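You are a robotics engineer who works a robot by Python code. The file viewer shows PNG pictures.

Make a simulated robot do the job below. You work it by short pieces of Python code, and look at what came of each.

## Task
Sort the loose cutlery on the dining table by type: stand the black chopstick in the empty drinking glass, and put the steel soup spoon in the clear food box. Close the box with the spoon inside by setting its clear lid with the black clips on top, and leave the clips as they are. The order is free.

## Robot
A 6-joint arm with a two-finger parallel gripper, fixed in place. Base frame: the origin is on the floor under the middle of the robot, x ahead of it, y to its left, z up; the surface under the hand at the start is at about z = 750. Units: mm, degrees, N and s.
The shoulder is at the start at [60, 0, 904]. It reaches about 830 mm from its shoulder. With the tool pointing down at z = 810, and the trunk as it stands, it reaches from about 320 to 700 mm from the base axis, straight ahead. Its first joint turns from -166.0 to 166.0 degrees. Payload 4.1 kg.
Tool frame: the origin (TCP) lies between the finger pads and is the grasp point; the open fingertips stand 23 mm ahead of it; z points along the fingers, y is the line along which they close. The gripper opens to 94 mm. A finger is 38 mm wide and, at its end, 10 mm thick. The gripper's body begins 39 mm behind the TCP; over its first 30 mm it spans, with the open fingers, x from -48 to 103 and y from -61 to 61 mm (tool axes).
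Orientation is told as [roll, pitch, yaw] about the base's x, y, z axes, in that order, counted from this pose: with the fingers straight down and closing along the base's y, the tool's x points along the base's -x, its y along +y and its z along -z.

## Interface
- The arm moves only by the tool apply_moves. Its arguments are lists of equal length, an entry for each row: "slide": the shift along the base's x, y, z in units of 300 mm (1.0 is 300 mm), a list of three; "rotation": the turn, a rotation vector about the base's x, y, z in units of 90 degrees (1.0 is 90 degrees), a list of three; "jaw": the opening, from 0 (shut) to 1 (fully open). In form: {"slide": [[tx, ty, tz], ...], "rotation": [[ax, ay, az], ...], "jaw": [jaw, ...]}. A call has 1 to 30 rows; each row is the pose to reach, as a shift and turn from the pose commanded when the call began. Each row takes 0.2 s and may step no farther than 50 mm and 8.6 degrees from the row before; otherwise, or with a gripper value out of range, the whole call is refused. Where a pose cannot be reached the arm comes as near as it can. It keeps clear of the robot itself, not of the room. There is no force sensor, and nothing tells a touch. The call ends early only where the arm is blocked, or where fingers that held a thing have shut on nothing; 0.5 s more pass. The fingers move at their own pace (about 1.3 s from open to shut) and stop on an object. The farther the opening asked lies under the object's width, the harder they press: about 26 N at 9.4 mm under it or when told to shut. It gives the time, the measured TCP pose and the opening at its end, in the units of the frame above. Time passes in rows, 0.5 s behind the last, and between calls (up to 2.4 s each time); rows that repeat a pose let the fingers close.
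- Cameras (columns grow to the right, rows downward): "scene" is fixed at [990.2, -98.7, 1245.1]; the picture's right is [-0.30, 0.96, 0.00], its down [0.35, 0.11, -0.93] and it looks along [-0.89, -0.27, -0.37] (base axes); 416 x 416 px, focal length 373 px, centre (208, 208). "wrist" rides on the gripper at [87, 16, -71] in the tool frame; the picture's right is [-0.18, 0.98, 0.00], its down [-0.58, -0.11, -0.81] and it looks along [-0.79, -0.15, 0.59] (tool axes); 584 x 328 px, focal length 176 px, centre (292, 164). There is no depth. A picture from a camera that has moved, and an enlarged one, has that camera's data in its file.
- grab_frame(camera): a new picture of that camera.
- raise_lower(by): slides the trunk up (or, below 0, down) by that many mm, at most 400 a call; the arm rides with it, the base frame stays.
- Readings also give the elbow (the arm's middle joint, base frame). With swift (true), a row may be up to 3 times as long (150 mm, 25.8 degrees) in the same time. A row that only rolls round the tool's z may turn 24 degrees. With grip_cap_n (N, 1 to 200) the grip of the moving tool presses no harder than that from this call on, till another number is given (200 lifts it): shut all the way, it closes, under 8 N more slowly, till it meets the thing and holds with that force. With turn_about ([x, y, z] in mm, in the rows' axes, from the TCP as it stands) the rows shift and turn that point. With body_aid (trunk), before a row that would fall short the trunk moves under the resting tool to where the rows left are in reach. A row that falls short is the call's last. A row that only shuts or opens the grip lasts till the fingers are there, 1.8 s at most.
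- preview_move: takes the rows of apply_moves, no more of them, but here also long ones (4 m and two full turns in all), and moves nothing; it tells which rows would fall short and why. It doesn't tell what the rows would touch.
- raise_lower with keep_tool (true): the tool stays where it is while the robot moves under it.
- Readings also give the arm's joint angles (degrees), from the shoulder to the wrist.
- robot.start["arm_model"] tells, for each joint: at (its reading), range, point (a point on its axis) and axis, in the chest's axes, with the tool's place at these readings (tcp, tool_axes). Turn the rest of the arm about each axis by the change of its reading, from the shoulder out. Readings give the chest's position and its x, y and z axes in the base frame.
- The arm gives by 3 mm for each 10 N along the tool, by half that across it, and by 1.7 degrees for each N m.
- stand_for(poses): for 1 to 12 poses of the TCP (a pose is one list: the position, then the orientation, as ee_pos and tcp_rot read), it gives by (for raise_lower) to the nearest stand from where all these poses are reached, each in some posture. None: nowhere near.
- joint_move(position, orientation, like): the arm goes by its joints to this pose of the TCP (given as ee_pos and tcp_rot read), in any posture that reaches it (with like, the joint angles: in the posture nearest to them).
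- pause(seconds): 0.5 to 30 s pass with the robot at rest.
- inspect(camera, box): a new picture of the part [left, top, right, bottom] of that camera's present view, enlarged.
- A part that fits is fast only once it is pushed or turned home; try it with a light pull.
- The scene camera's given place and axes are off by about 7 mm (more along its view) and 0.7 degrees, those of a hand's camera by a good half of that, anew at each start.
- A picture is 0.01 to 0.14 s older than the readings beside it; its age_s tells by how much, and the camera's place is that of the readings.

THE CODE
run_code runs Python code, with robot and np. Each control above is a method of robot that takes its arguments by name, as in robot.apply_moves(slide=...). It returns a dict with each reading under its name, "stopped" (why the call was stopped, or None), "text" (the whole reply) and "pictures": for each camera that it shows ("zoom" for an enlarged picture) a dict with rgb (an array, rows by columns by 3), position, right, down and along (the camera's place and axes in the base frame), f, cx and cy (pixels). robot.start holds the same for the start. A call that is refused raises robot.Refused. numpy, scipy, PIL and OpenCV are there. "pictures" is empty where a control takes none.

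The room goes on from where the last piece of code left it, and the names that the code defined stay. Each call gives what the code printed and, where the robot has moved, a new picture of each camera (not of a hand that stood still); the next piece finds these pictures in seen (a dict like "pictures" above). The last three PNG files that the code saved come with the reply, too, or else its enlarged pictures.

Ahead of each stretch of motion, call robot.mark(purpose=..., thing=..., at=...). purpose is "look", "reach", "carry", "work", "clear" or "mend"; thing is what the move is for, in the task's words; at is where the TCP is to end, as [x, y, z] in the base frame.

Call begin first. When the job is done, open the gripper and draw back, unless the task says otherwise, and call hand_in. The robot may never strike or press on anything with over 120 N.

Request:
begin()

```text
The code runs in /workdir/runs/start0.
time_s: 0.0
ee_pos: [353.3, -307.1, 1100.5]
tcp_rot: [0.0, 0.0, -0.1]
opening: 93.8
joint angles: [46.2, 10.9, 0.0, 72.5, 0.0, 96.6, -46.2]
elbow: [125.2, -69.1, 1202.9]
trunk travel left (down, up): [-334.0, 256.0]
chest position: [-0.7, -0.5, 903.2]
chest axes: [[1.0, -0.0004, 0.0], [0.0004, 1.0, 0.0], [0.0, 0.0, 1.0]]
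at 0 s; pictures: scene, wrist
```

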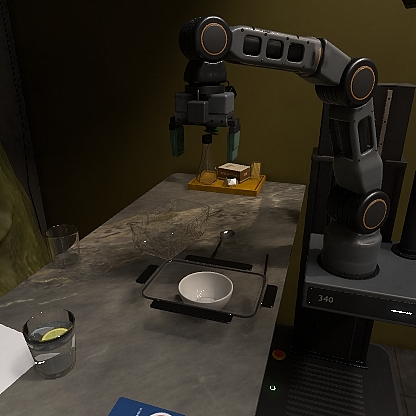

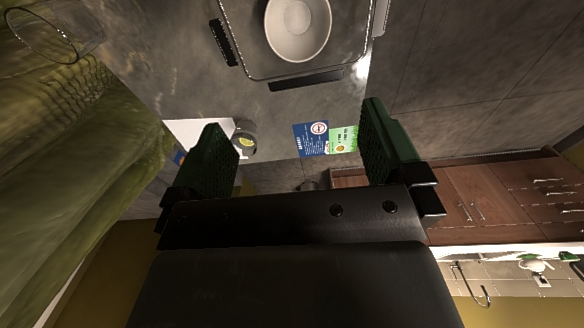

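```python
import json
from PIL import Image
s=robot.start
for k,v in s.items():
    if k!='pictures': print(k,v)
for c,p in s['pictures'].items():
    print(c,{k:v for k,v in p.items() if k!='rgb'})
r=robot.inspect(camera='scene',box=[110,170,300,360])
z=r['pictures']['zoom']; print({k:v for k,v in z.items() if k!='rgb'}, z['rgb'].shape)
r=robot.inspect(camera='scene',box=[0,190,140,330])
r=robot.inspect(camera='scene',box=[0,0,416,416])
```

```text
stopped None
text time_s: 0.0
ee_pos: [353.3, -307.1, 1100.5]
tcp_rot: [0.0, 0.0, -0.1]
opening: 93.8
joint angles: [46.2, 10.9, 0.0, 72.5, 0.0, 96.6, -46.2]
elbow: [125.2, -69.1, 1202.9]
trunk travel left (down, up): [-334.0, 256.0]
chest position: [-0.7, -0.5, 903.2]
chest axes: [[1.0, -0.0004, 0.0], [0.0004, 1.0, 0.0], [0.0, 0.0, 1.0]]
time_s 0.0
ee_pos [353.3, -307.1, 1100.5]
tcp_rot [0.0, 0.0, -0.1]
opening 93.8
joint angles [46.2, 10.9, 0.0, 72.5, 0.0, 96.6, -46.2]
elbow [125.2, -69.1, 1202.9]
trunk travel left (down, up) [-334.0, 256.0]
chest position [-0.7, -0.5, 903.2]
chest axes [[1.0, -0.0004, 0.0], [0.0004, 1.0, 0.0], [0.0, 0.0, 1.0]]
arm_model {'at': [46.24, 10.87, 0.0, 72.54, 0.0, 96.6, -46.21], 'range': [[-164.0, 164.0], [-84.0, 118.0], [0.0, 0.0], [2.0, 147.0], [-164.0, 164.0], [-115.0, 115.0], [-172.0, 172.0]], 'point': [[60.0, 0.0, -160.8], [60.0, 0.0, 0.1], [72.2, -12.7, 92.0], [125.3, -68.2, 299.8], [196.5, -142.5, 348.2], [353.9, -306.9, 374.5], [353.9, -306.9, 304.5]], 'axis': [[0.0, 0.0, -1.0], [0.7223, 0.6916, 0.0], [0.0, 0.0, 0.0], [0.7223, 0.6916, 0.0], [0.6871, -0.7175, 0.1149], [0.7223, 0.6916, 0.0], [0.0, 0.0, -1.0]], 'slides': [False, False, False, False, False, False, False], 'tcp': [353.9, -306.9, 197.5], 'tool_axes': [[-1.0, 0.0005, 0.0], [0.0005, 1.0, 0.0], [0.0, 0.0, -1.0]]}
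scene {'position': array([ 990.2,  -98.7, 1245.1]), 'right': array([-0.2954,  0.9554,  0.    ]), 'down': array([ 0.3539,  0.1095, -0.9288]), 'along': array([-0.8874, -0.2744, -0.3705]), 'f': 373.2, 'cx': 208.0, 'cy': 208.0, 'age_s': 0.047}
wrist {'position': array([ 267.2, -291.5, 1172.8]), 'right': array([1.856e-01, 9.826e-01, 4.000e-04]), 'down': array([ 0.5816, -0.1102,  0.806 ]), 'along': array([ 0.792 , -0.1494, -0.5919]), 'f': 175.8, 'cx': 292.0, 'cy': 164.0, 'age_s': 0.049}
{'position': array([ 990.2,  -98.7, 1245.1]), 'right': array([-0.2954,  0.9554,  0.    ]), 'down': array([ 0.3539,  0.1095, -0.9288]), 'along': array([-0.8874, -0.2744, -0.3705]), 'f': 817.1, 'cx': 214.6, 'cy': 83.2, 'age_s': 0.047} (416, 416, 3)
at 0 s; pictures: 002_zoom.png, 003_zoom.png, 004_zoom.png
```

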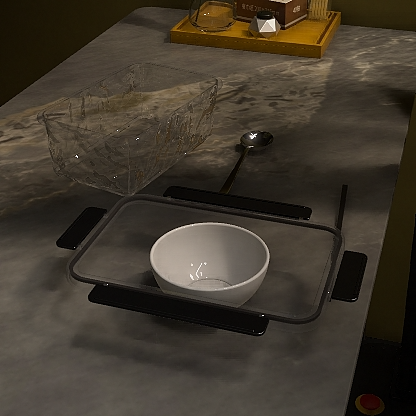

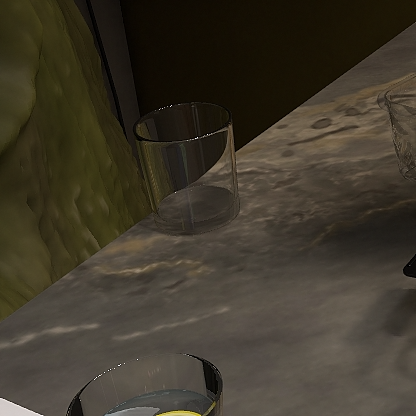

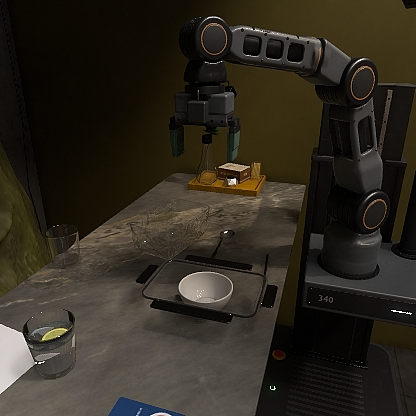

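```python
import cv2
def ray(p,u,v):
    d=p['along']+p['right']*(u-p['cx'])/p['f']+p['down']*(v-p['cy'])/p['f']
    return d/np.linalg.norm(d)
def hit(p,u,v,z):
    d=ray(p,u,v); t=(z-p['position'][2])/d[2]; return p['position']+t*d
def proj(p,X):
    d=np.asarray(X,float)-p['position']; a=d@p['along']
    return np.stack([p['cx']+p['f']*(d@p['right'])/a,p['cy']+p['f']*(d@p['down'])/a],-1)
def tri(*obs):
    A=np.zeros((3,3));b=np.zeros(3)
    for p,u,v in obs:
        d=ray(p,u,v);M=np.eye(3)-np.outer(d,d);A+=M;b+=M@p['position']
    X=np.linalg.solve(A,b)
    return X,[np.round(proj(p,X)-[u,v],1) for p,u,v in obs]
def save(p,name,scale=2,gamma=0.6,grid=0):
    im=(255*(p['rgb']/255.)**gamma).astype(np.uint8)
    im=cv2.resize(im,None,fx=scale,fy=scale,interpolation=cv2.INTER_CUBIC)
    Image.fromarray(im).save(name)
    q=dict(p);q['rgb']=im;q['f']=p['f']*scale;q['cx']=p['cx']*scale;q['cy']=p['cy']*scale
    return q
def zoom(cam,box,name,scale=2,gamma=0.6):
    z=robot.inspect(camera=cam,box=box)['pictures']['zoom']
    return save(z,name,scale,gamma)
A=zoom('scene',[120,185,220,285],'a.png')
B=zoom('scene',[195,215,295,315],'b.png')
W0=zoom('wrist',[190,0,410,124],'c.png',2,0.8)
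```

```text
at 0 s; pictures: a.png, b.png, c.png
```

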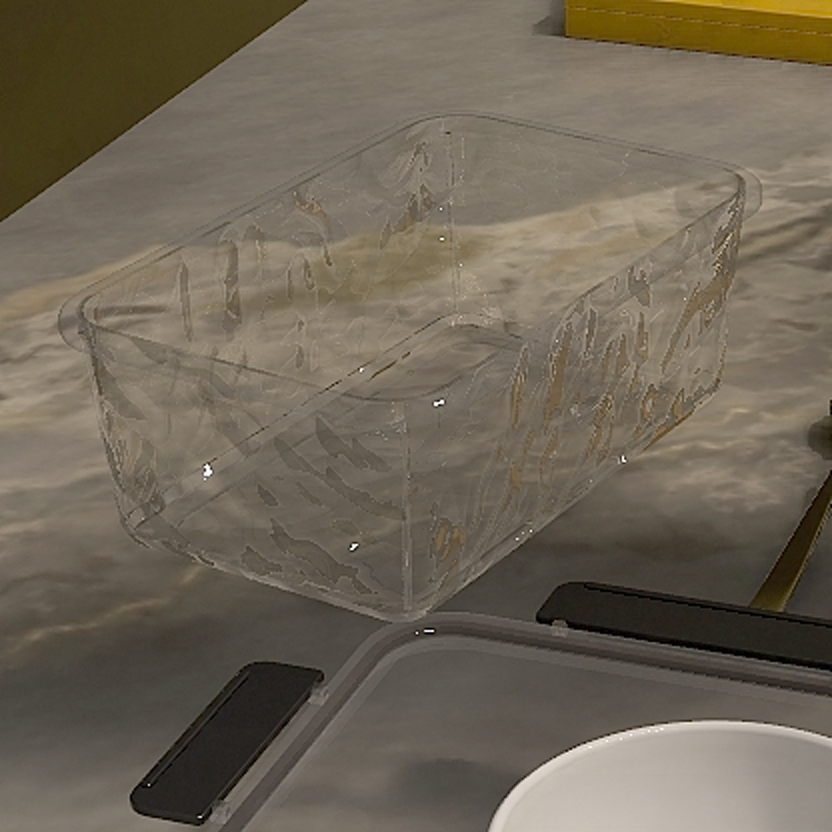

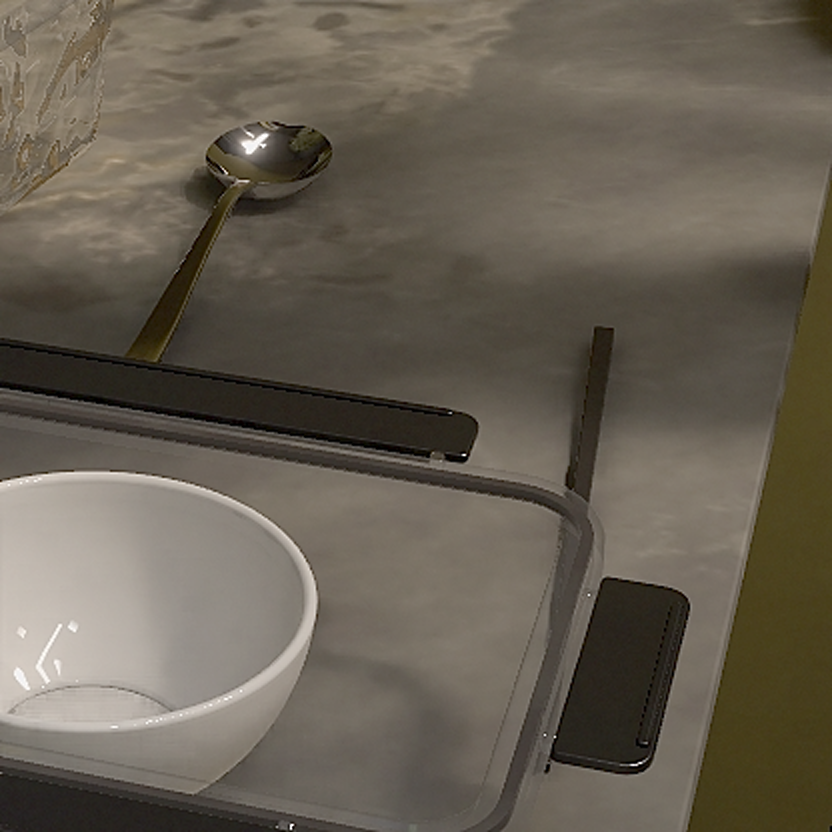

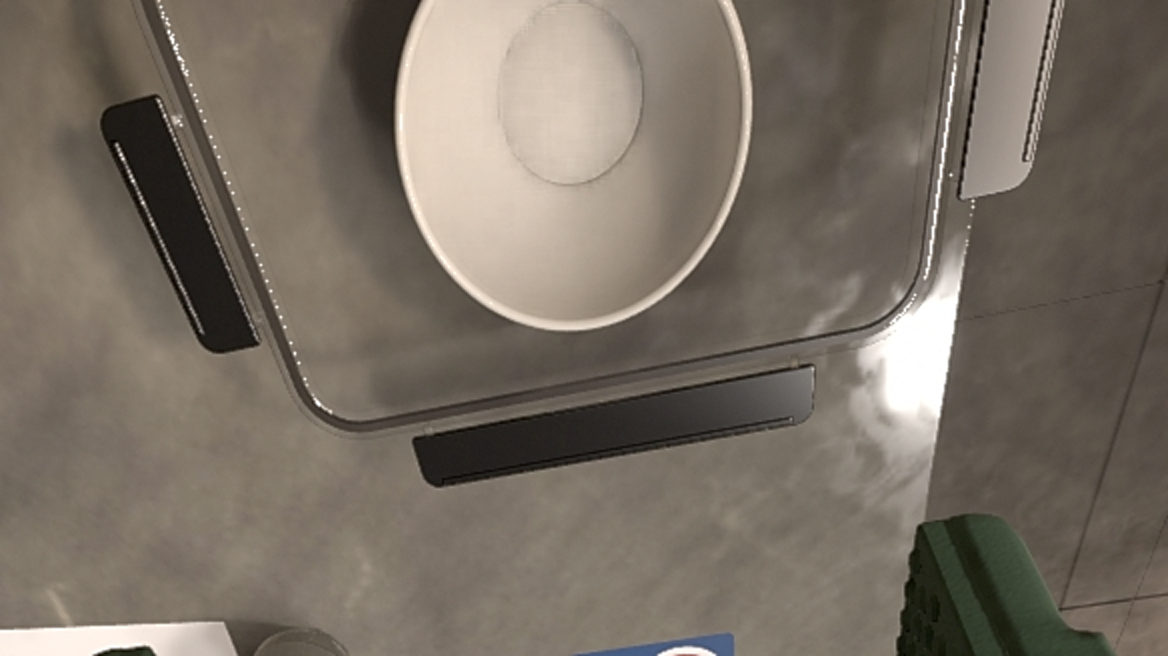

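```python
C=zoom('scene',[130,220,285,375],'a.png',3)
D=zoom('scene',[30,205,100,275],'b.png')
W1=zoom('wrist',[0,0,142,80],'c.png',2,0.8)
```

```text
at 0 s; pictures: a.png, b.png, c.png
```

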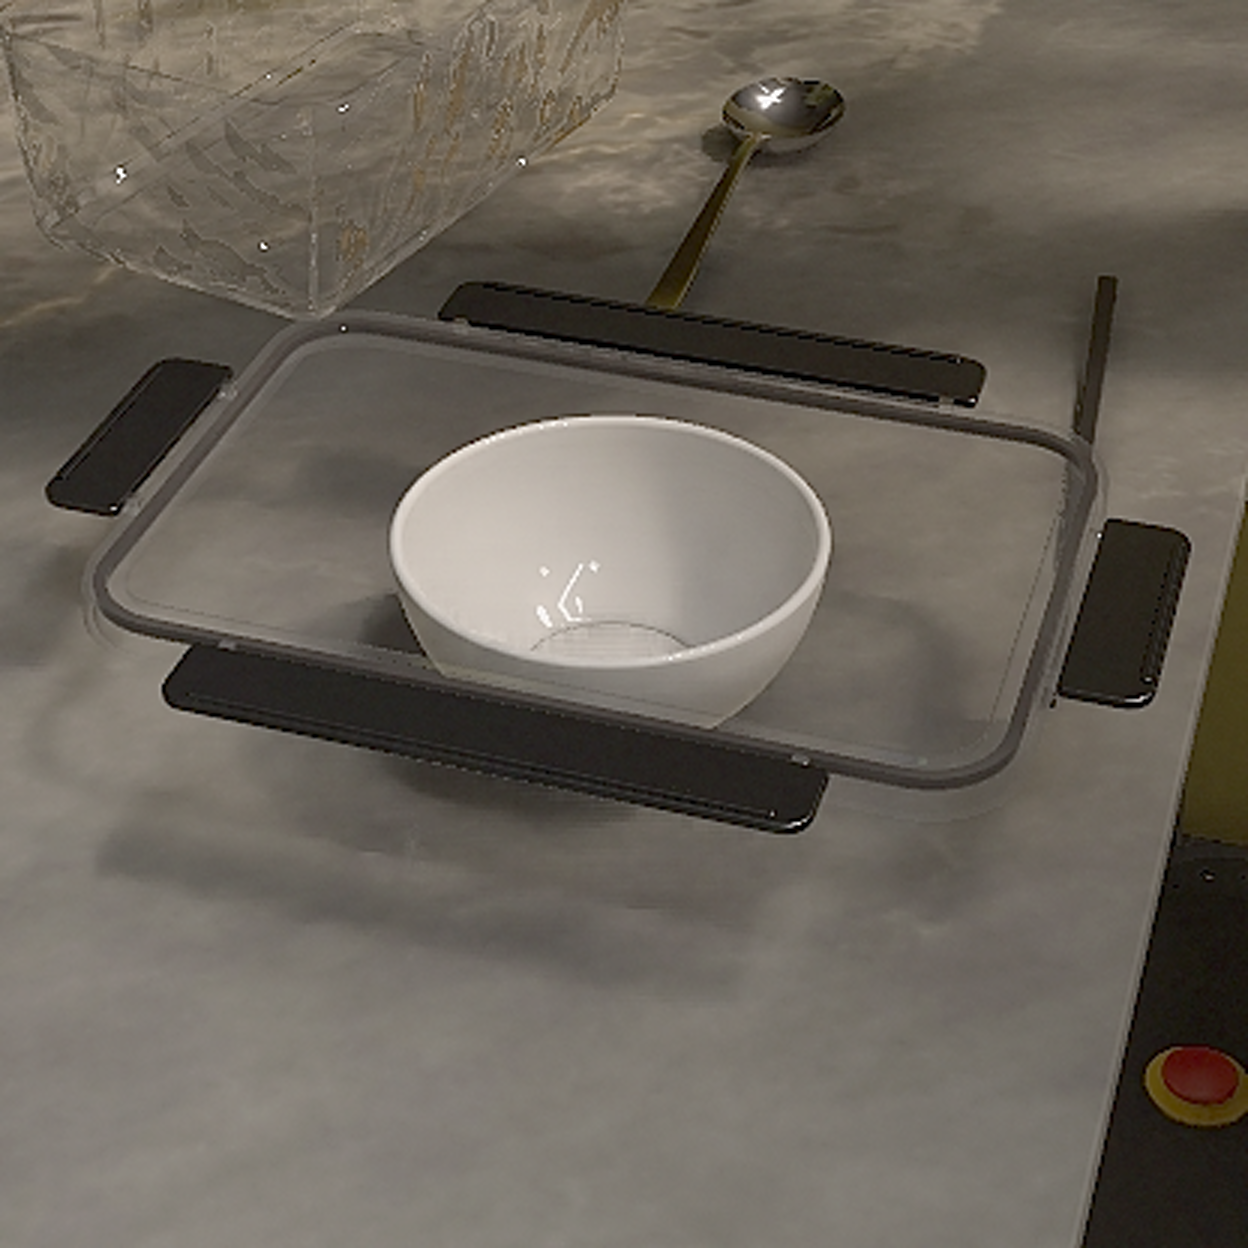

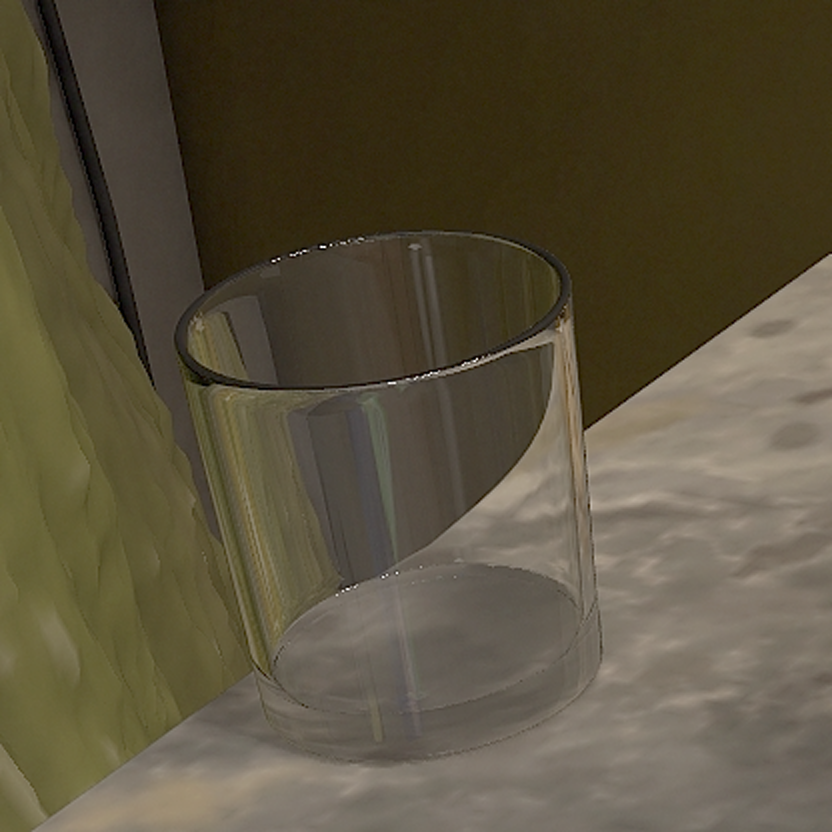

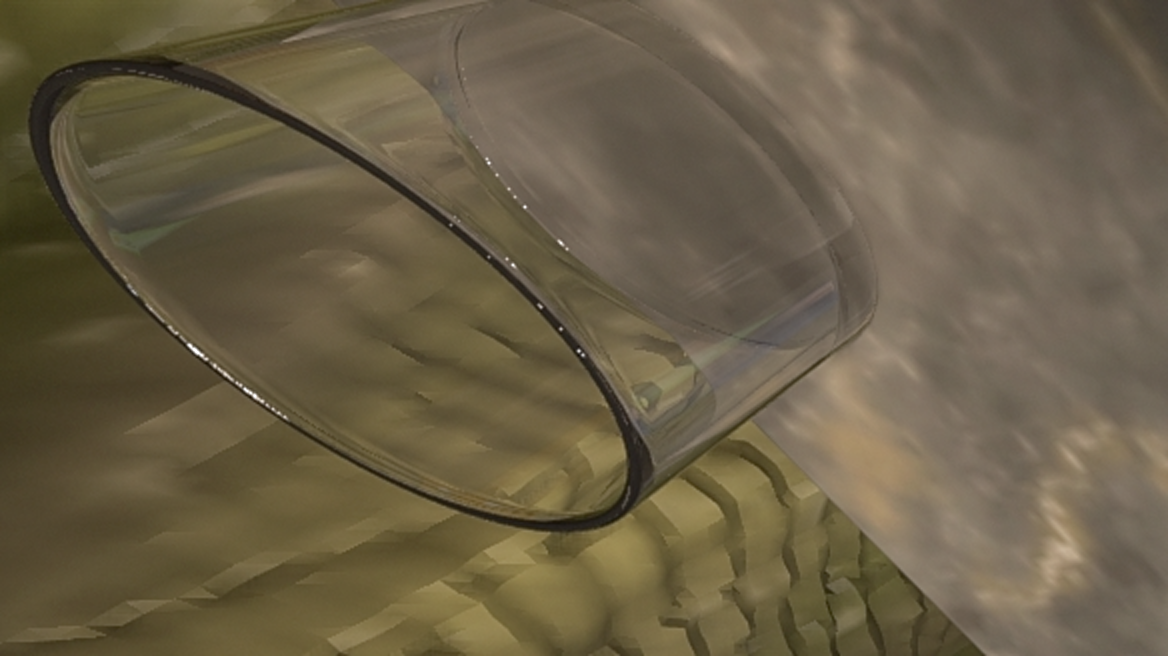

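```python
np.set_printoptions(precision=1,suppress=True)
for a,b in [((228,645),(430,431)),((800,760),(794,364)),((229,391),(177,121)),((133,503),(258,328)),((1058,693),(961,198))]:
    print(tri((C,*a),(W0,*b)))
from scipy.optimize import least_squares
def fitcircle(obs,x0):
    def f(x):
        r=[]
        for p,pts in obs:
            for u,v in pts:
                X=hit(p,u,v,x[2]); r.append(np.hypot(*(X[:2]-x[:2]))-x[3])
        return r
    o=least_squares(f,x0);return o.x,o.fun
print('glass rim',fitcircle([(D,[(175,340),(250,266),(420,231),(540,250),(572,285),(520,344),(400,383),(280,390),(200,378)]),(W1,[(30,115),(100,60),(250,92),(450,215),(590,350),(652,470),(560,531),(400,486),(200,361),(70,225)])],[400,-700,840,40]))
print('bowl rim',fitcircle([(C,[(390,540),(610,415),(831,540),(600,667),(470,640),(480,441),(760,455),(760,630)]),(W0,[(395,130),(570,331),(752,105),(440,255),(700,255),(418,0),(732,0)])],[400,-300,800,60]))
for z in [750]:
    print('glass base',[hit(D,*q,z) for q in [(270,725),(400,762),(602,670),(520,735)]])
    print('spoon',[hit(B,*q,z+h) for q,h in [((268,160),12),((235,190),10),((145,358),6)]])
    print('chop',[hit(B,*q,z+h) for q,h in [((604,328),7),((580,490),5),((548,772),2)]])
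    print('box bottom',[hit(A,*q,z) for q in [(130,535),(410,620),(722,395),(455,320)]])
    for h in (70,75,80,85):print('box top',h,[hit(A,*q,z+h) for q in [(60,322),(405,403),(760,185),(450,112)]])
```

```text
(array([ 447.9, -368. ,  818. ]), [array([-9.3, -3. ]), array([ 5. , -3.2])])
(array([ 449.2, -228. ,  816.8]), [array([-10.3,  -0. ]), array([ 6.2, -2.7])])
(array([ 339. , -417.1,  816.5]), [array([-8.9, -3.4]), array([ 6.9, -4.9])])
(array([ 399.2, -417.1,  818.3]), [array([-11.2,  -4.7]), array([ 7.1, -4.8])])
(array([ 406.2, -176.2,  815.5]), [array([-6.6,  1. ]), array([ 5.1, -2.1])])
glass rim (array([ 299.7, -692.6,  851.1,   39.1]), array([-2.2, -0.7, -0.3,  0. ,  1.4,  2.3,  1.2, -0.5,  0.2, -0.1, -1. ,
       -0.8, -1.6, -1.2, -0.1, -0.5,  0.7,  1.8,  1.2]))
bowl rim (array([ 367.8, -298.8,  811.1,   56.3]), array([-2.9,  0.9,  2.8,  0.2, -1.1, -1.7,  0.1,  1.1,  1.4,  2.4, -1.8,
        1.2, -1.2,  0.7, -2.1]))
glass base [array([ 308. , -728.5,  750. ]), array([ 312.7, -691.8,  750. ]), array([ 266.3, -673.9,  750. ]), array([ 295.5, -674.1,  750. ])]
spoon [array([  17.1, -339.9,  762. ]), array([  40. , -345.9,  760. ]), array([ 156.8, -344.1,  756. ])]
chop [array([  95.9, -207.4,  757. ]), array([ 192.6, -199.5,  755. ]), array([ 325.2, -186.2,  752. ])]
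box bottom [array([ 162.8, -566.9,  750. ]), array([ 188.2, -454.5,  750. ]), array([  -0.5, -409. ,  750. ]), array([ -34.4, -528.7,  750. ])]
box top 70 [array([ 151. , -593.4,  820. ]), array([ 174.7, -458.9,  820. ]), array([ -37.2, -405.6,  820. ]), array([ -75.9, -545. ,  820. ])]
box top 75 [array([ 160.9, -587.6,  825. ]), array([ 184.3, -454.7,  825. ]), array([ -25.1, -402. ,  825. ]), array([ -63.4, -539.7,  825. ])]
box top 80 [array([ 170.7, -581.8,  830. ]), array([ 193.9, -450.5,  830. ]), array([ -13. , -398.3,  830. ]), array([ -50.8, -534.5,  830. ])]
box top 85 [array([ 180.6, -576. ,  835. ]), array([ 203.5, -446.2,  835. ]), array([  -0.9, -394.7,  835. ]), array([ -38.3, -529.2,  835. ])]
at 0 s; pictures: none, as the robot has not moved
```

```python
G=zoom('scene',[125,5,285,165],'a.png',3,0.5)
G2=zoom('scene',[160,85,250,175],'b.png',2,0.5)
W2=zoom('wrist',[140,80,460,260],'c.png',2,0.6)
```

```text
at 0 s; pictures: a.png, b.png, c.png
```

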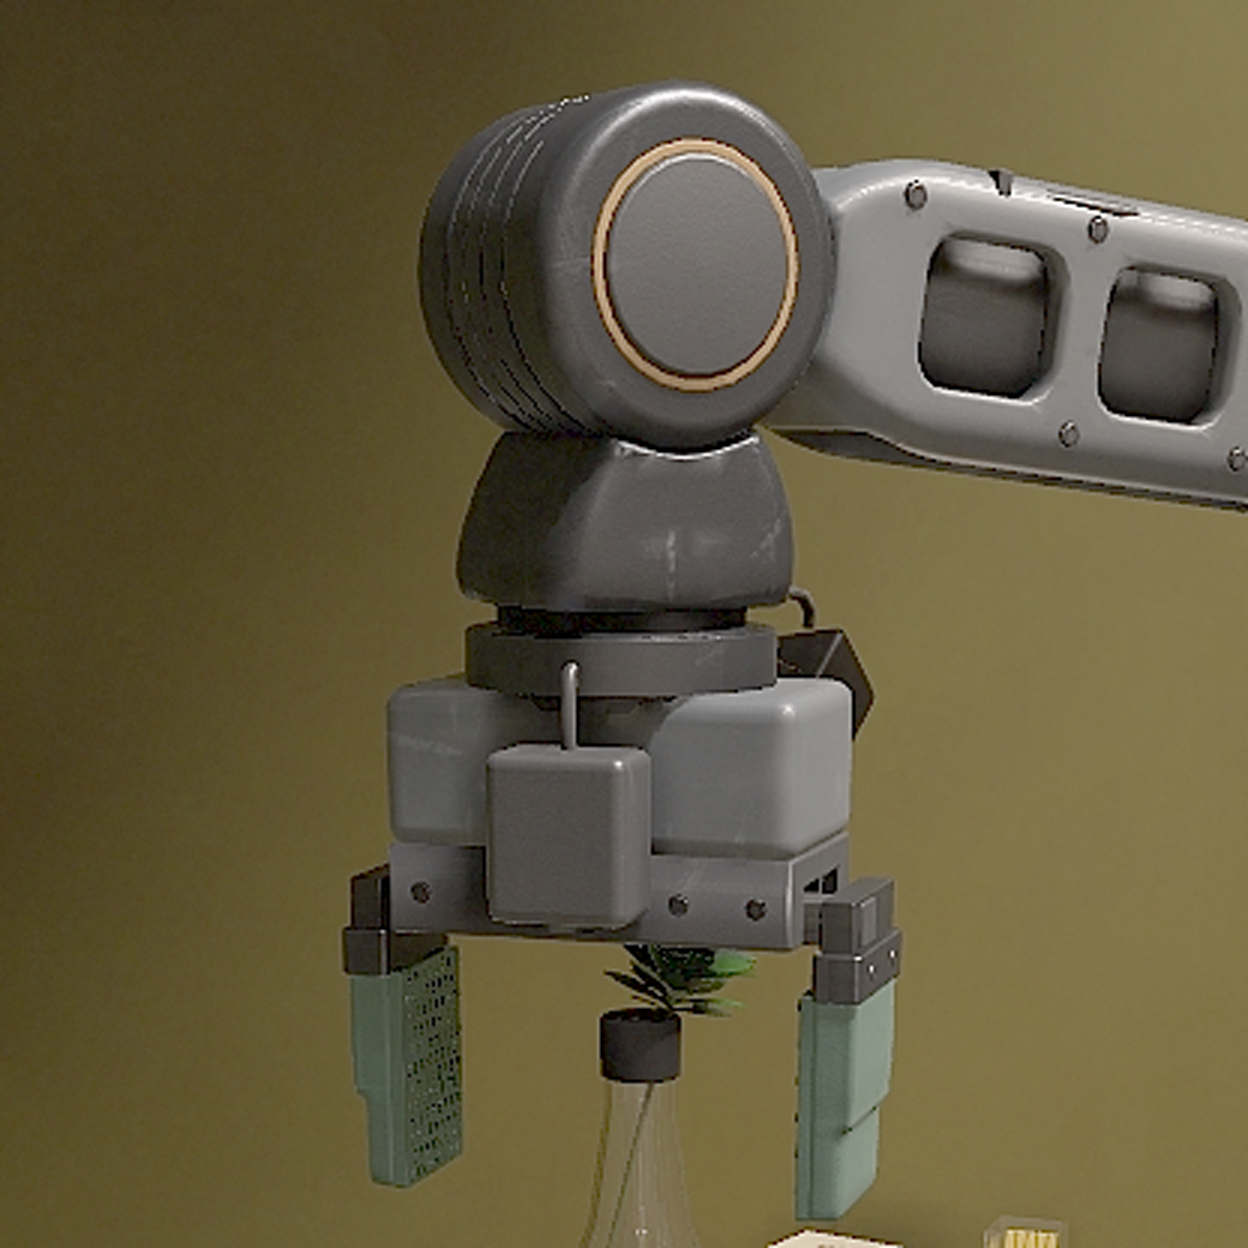

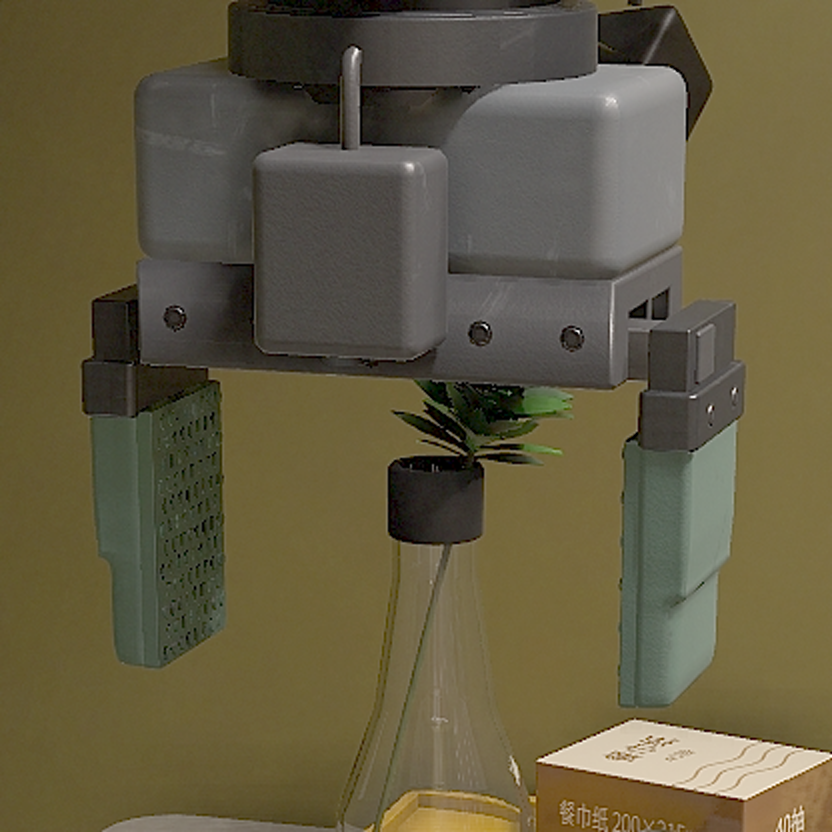

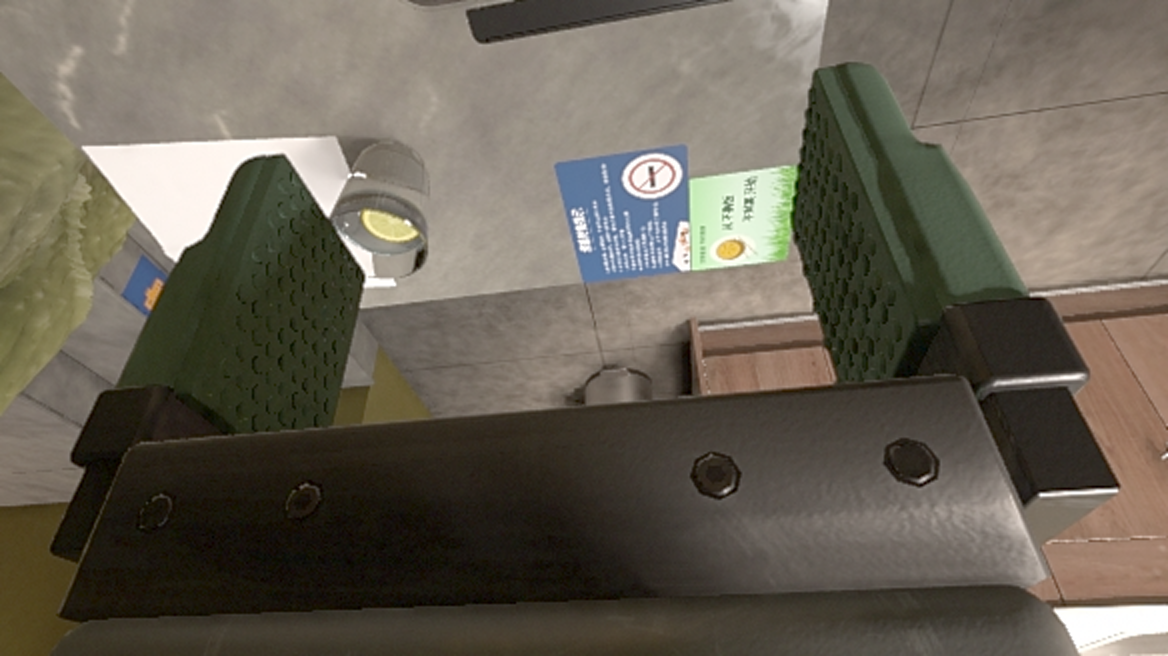

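```python
from scipy.spatial.transform import Rotation as Rot, Slerp
R0=np.diag([-1.,1,-1])
def Rof(rpy): return Rot.from_euler('xyz',rpy,degrees=True).as_matrix()@R0
def rpyof(R): return Rot.from_matrix(R@R0.T).as_euler('xyz',degrees=True)
P=np.array(s['ee_pos']);R=Rof(s['tcp_rot'])
for t,o in [((-19,-47,23),(162,668)),((19,-47,23),(226,628)),((-19,47,23),(620,706)),((19,57,23),(715,660))]: print('scene',proj(G2,P+R@t),o)
for t,o in [((19,-47,23),(285,155)),((-19,-47,23),(364,272)),((19,47,23),(815,70)),((-19,47,23),(793,215))]: print('wrist',proj(W2,P+R@t),o)
print(G2['f'],W2['f'],R.T@(W2['position']-P))
am=s['arm_model']
def fk(q,cz=903.2,full=False):
    T=np.eye(4);pts=[]
    for i in range(7):
        pts.append(T[:3,:3]@am['point'][i]+T[:3,3]+[-0.7,-0.5,cz])
        a=np.array(am['axis'][i]); 
        if not a.any(): continue
        Ri=Rot.from_rotvec(a/np.linalg.norm(a)*np.radians(q[i]-am['at'][i])).as_matrix();p=np.array(am['point'][i])
        Ti=np.eye(4);Ti[:3,:3]=Ri;Ti[:3,3]=p-Ri@p;T=T@Ti
    p=T[:3,:3]@am['tcp']+T[:3,3]+[-0.7,-0.5,cz];Rr=T[:3,:3]@np.array(am['tool_axes']).T
    return (p,Rr,pts) if full else (p,Rr)
idx=[0,1,3,4,5,6]
def ik(p,Rt,q0,cz=903.2):
    def f(x):
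        q=np.zeros(7);q[idx]=x;a,b=fk(q,cz)
        return np.r_[a-p,200*Rot.from_matrix(b@Rt.T).as_rotvec()]
    o=least_squares(f,np.array(q0,float)[idx]);q=np.zeros(7);q[idx]=o.x
    return q,np.linalg.norm(o.fun)
def Rzx(z,x):
    z=np.array(z,float);z/=np.linalg.norm(z);x=np.array(x,float);x-=z*(x@z);x/=np.linalg.norm(x)
    return np.c_[x,np.cross(z,x),z]
q0=s['joint angles']
for cz in (903,1000,1080,1150):
    print('cz',cz)
    print(' spoon',ik([75,-345,775],Rof([0,0,0]),q0,cz))
    print(' box',ik([70,-495,790],Rof([0,0,-13]),q0,cz))
    for sx in (1,-1):
        Rg=Rzx([1,0,0],[0,sx,0])
        for qq in ([80,20,0,120,90,90,0],[80,20,0,120,-90,90,0],[80,20,0,120,90,-90,0],[80,20,0,120,-90,-90,0]):
            q,e=ik([305,-298,815],Rg,qq,cz)
            q2,e2=ik([85,-435,835],Rot.from_euler('z',-103,degrees=True).as_matrix()@Rg,q,cz)
            print(' lid',sx,q,round(e,1),q2,round(e2,1))
    print(' chop',ik([215,-197,775],Rof([0,0,5]),q0,cz),ik([215,-197,775],Rof([0,30,5]),q0,cz))
```

```text
scene [132.1 675.7] (162, 668)
scene [201.3 632.5] (226, 628)
scene [592.8 712. ] (620, 706)
scene [690.9 669.1] (715, 660)
wrist [290.2 139.4] (285, 155)
wrist [373.8 268.2] (364, 272)
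wrist [819.3  54.6] (815, 70)
wrist [793.5 215.6] (793, 215)
3449.8 640.6 [ 86.1  15.4 -72.3]
cz 903
 spoon (array([ 87.4,  14. ,   0. , 128.4,   0. ,  37.5, -87.4]), np.float64(3.4519297513277974e-12))
 box (array([ 88.8,  33.9,   0. ,  93.3,  -0. ,  52.8, -75.8]), np.float64(8.646975115673221e-14))
 lid 1 [ 77.   34.6   0.  134.7 102.8  87.6 -79.6] 0.0 [ 76.   28.1   0.  142.5 207.3  81.6 -94.3] 0.0
 lid 1 [  77.    34.6    0.   134.7 -257.2   87.6  280.4] 0.0 [  76.    28.1    0.   142.5 -152.7   81.6  265.7] 0.0
 lid 1 [  77.  -195.7    0.   250.9   82.5   79.4   35.5] 0.0 [  76.  -193.     0.   243.1  -38.5   46.9  118.5] 0.0
 lid 1 [ 77.   34.6   0.  134.7 -77.2 -87.6 100.4] 0.0 [ 76.   28.1   0.  142.4  27.3 -81.6  85.7] 0.0
 lid -1 [ 77.   34.6   0.  134.7 102.8  87.6 100.4] 0.0 [ 76.   28.1   0.  142.5 207.3  81.6  85.7] 0.0
 lid -1 [  77.  -195.7    0.   250.9  -97.5  -79.4   35.5] 0.0 [  76.  -193.     0.   243.1 -218.5  -46.9  118.5] 0.0
 lid -1 [ 77.   34.6   0.  134.7 -77.2 -87.6 280.4] 0.0 [ 76.   28.1   0.  142.4  27.3 -81.6 265.7] 0.0
 lid -1 [ 77.   34.6   0.  134.7 -77.2 -87.6 -79.6] 0.0 [ 76.   28.1   0.  142.4  27.3 -81.6 -94.3] 0.0
 chop (array([ 51.6,   0.2,   0. , 146.9,  -0. ,  32.9, -56.6]), np.float64(3.1227205539338554e-10)) (array([ 37.7,  12.9,   0. , 136.4, -24.1,  56.2, -24.7]), np.float64(4.0935362060146335e-13))
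cz 1000
 spoon (array([ 87.4,  30. ,   0. , 128.5,  -0. ,  21.5, -87.4]), np.float64(1.4144302798171576e-13))
 box (array([ 88.8,  44.7,   0. ,  94.1,  -0. ,  41.2, -75.8]), np.float64(3.0049699470008637e-13))
 lid 1 [ 77.   54.4   0.  126.6 103.   90.2 -90.9] 0.0 [ 76.   49.8   0.  134.9 207.1  94.2 -87.8] 0.0
 lid 1 [  77.    54.4    0.   126.6 -257.    90.2  269.1] 0.0 [  76.    49.8    0.   134.9 -152.9   94.2  272.2] 0.0
 lid 1 [ 77.   54.4   0.  126.6 -77.  -90.2  89.1] 0.0 [ 76.   49.8   0.  134.9  27.1 -94.2  92.2] 0.0
 lid 1 [ 77.   54.4   0.  126.6 -77.  -90.2  89.1] 0.0 [ 76.   49.8   0.  134.9  27.1 -94.2  92.2] 0.0
 lid -1 [ 77.   54.4   0.  126.6 103.   90.2  89.1] 0.0 [ 76.   49.8   0.  134.9 207.1  94.2  92.2] 0.0
 lid -1 [  77.    54.4    0.   126.6 -257.    90.2   89.1] 0.0 [  76.    49.8    0.   134.9 -152.9   94.2   92.2] 0.0
 lid -1 [ 77.   54.4   0.  126.6 -77.  -90.2 269.1] 0.0 [ 76.   49.8   0.  134.9  27.1 -94.2 272.2] 0.0
 lid -1 [ 77.   54.4   0.  126.6 -77.  -90.2 -90.9] 0.0 [ 76.   49.8   0.  134.9  27.1 -94.2 -87.8] 0.0
 chop (array([ 51.6,  22.1,   0. , 146.9,   0. ,  11. , -56.6]), np.float64(1.948037546972213e-11)) (array([ 37.7,  31.5,   0. , 134.9, -31.2,  40.9, -14.1]), np.float64(2.34900534183955e-13))
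cz 1080
 spoon (array([ 87.4,  44.8,   0. , 124.3,   0. ,  10.9, -87.4]), np.float64(3.4365934993228273e-10))
 box (array([ 88.8,  55.5,   0. ,  90.9,   0. ,  33.7, -75.8]), np.float64(2.6049004024072444e-12))
 lid 1 [ 77.   69.8   0.  116.4 102.9  91.4 -96. ] 0.0 [ 76.   66.3   0.  125.  207.5 100.  -84.8] 0.0
 lid 1 [  77.    69.8    0.   116.4 -257.1   91.4  264. ] 0.0 [  76.    66.3    0.   125.  -152.5  100.   275.2] 0.0
 lid 1 [ 77.   69.8   0.  116.4 -77.1 -91.4  84. ] 0.0 [  76.    66.3    0.   125.    27.5 -100.    95.2] 0.0
 lid 1 [ 77.   69.8   0.  116.4 -77.1 -91.4  84. ] 0.0 [  76.    66.3    0.   125.    27.5 -100.    95.2] 0.0
 lid -1 [ 77.   69.8   0.  116.4 102.9  91.4  84. ] 0.0 [ 76.   66.3   0.  125.  207.5 100.   95.2] 0.0
 lid -1 [  77.    69.8    0.   116.4 -257.1   91.4   84. ] 0.0 [  76.    66.3    0.   125.  -152.5  100.    95.2] 0.0
 lid -1 [ 77.   69.8   0.  116.4 -77.1 -91.4 264. ] 0.0 [  76.    66.3    0.   125.    27.5 -100.   275.2] 0.0
 lid -1 [ 77.   69.8   0.  116.4 -77.1 -91.4 -96. ] 0.0 [  76.    66.3    0.   125.    27.5 -100.   -84.8] 0.0
 chop (array([ 51.6,  41.4,   0. , 141.9,   0. ,  -3.2, -56.6]), np.float64(7.903392144372417e-13)) (array([ 37.7,  47.8,   0. , 129.4, -39.6,  32.1,  -3.6]), np.float64(2.4825975120385e-13))
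cz 1150
 spoon (array([   87.4,    57.9,     0. ,   117.8, -1260.1,    -4.3,  1172.7]), np.float64(8.972808813540959e-13))
 box (array([ 88.8,  66. ,   0. ,  85.1,  -0. ,  29. , -75.8]), np.float64(8.842722733158288e-12))
 lid 1 [ 77.   82.7   0.  104.9 102.9  91.7 -97.4] 0.0 [ 76.   79.6   0.  114.  207.7 102.  -83.8] 0.0
 lid 1 [  77.    82.7    0.   104.9 -257.1   91.7  262.6] 0.0 [  76.    79.6    0.   114.  -152.3  102.   276.2] 0.0
 lid 1 [ 77.   82.7   0.  104.9 -77.1 -91.7  82.6] 0.0 [  76.    79.6    0.   113.9   27.7 -102.    96.2] 0.0
 lid 1 [ 77.   82.7   0.  104.9 -77.1 -91.7  82.6] 0.0 [  76.    79.6    0.   113.9   27.7 -102.    96.2] 0.0
 lid -1 [ 77.   82.7   0.  104.9 102.9  91.7  82.6] 0.0 [ 76.   79.6   0.  114.  207.7 102.   96.2] 0.0
 lid -1 [  77.    82.7    0.   104.9 -257.1   91.7   82.6] 0.0 [  76.    79.6    0.   114.  -152.3  102.    96.2] 0.0
 lid -1 [ 77.   82.7   0.  104.9 -77.1 -91.7 262.6] 0.0 [  76.    79.6    0.   113.9   27.7 -102.   276.2] 0.0
 lid -1 [ 77.   82.7   0.  104.9 -77.1 -91.7 -97.4] 0.0 [  76.    79.6    0.   113.9   27.7 -102.   -83.8] 0.0
 chop (array([ 51.6,  57.1,   0. , 134.3,   0. , -11.4, -56.6]), np.float64(6.869265564804814e-13)) (array([ 37.7,  61.6,   0. , 121.7, -47. ,  27.6,   4.9]), np.float64(1.7635663870961717e-13))
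at 0 s; pictures: none, as the robot has not moved
```

```python
L1=zoom('scene',[132,258,188,314],'a.png',3,0.5)
L2=zoom('scene',[222,272,282,332],'b.png',3,0.5)
L3=zoom('scene',[195,220,255,280],'c.png',3,0.5)
```

```text
at 0 s; pictures: a.png, b.png, c.png
```

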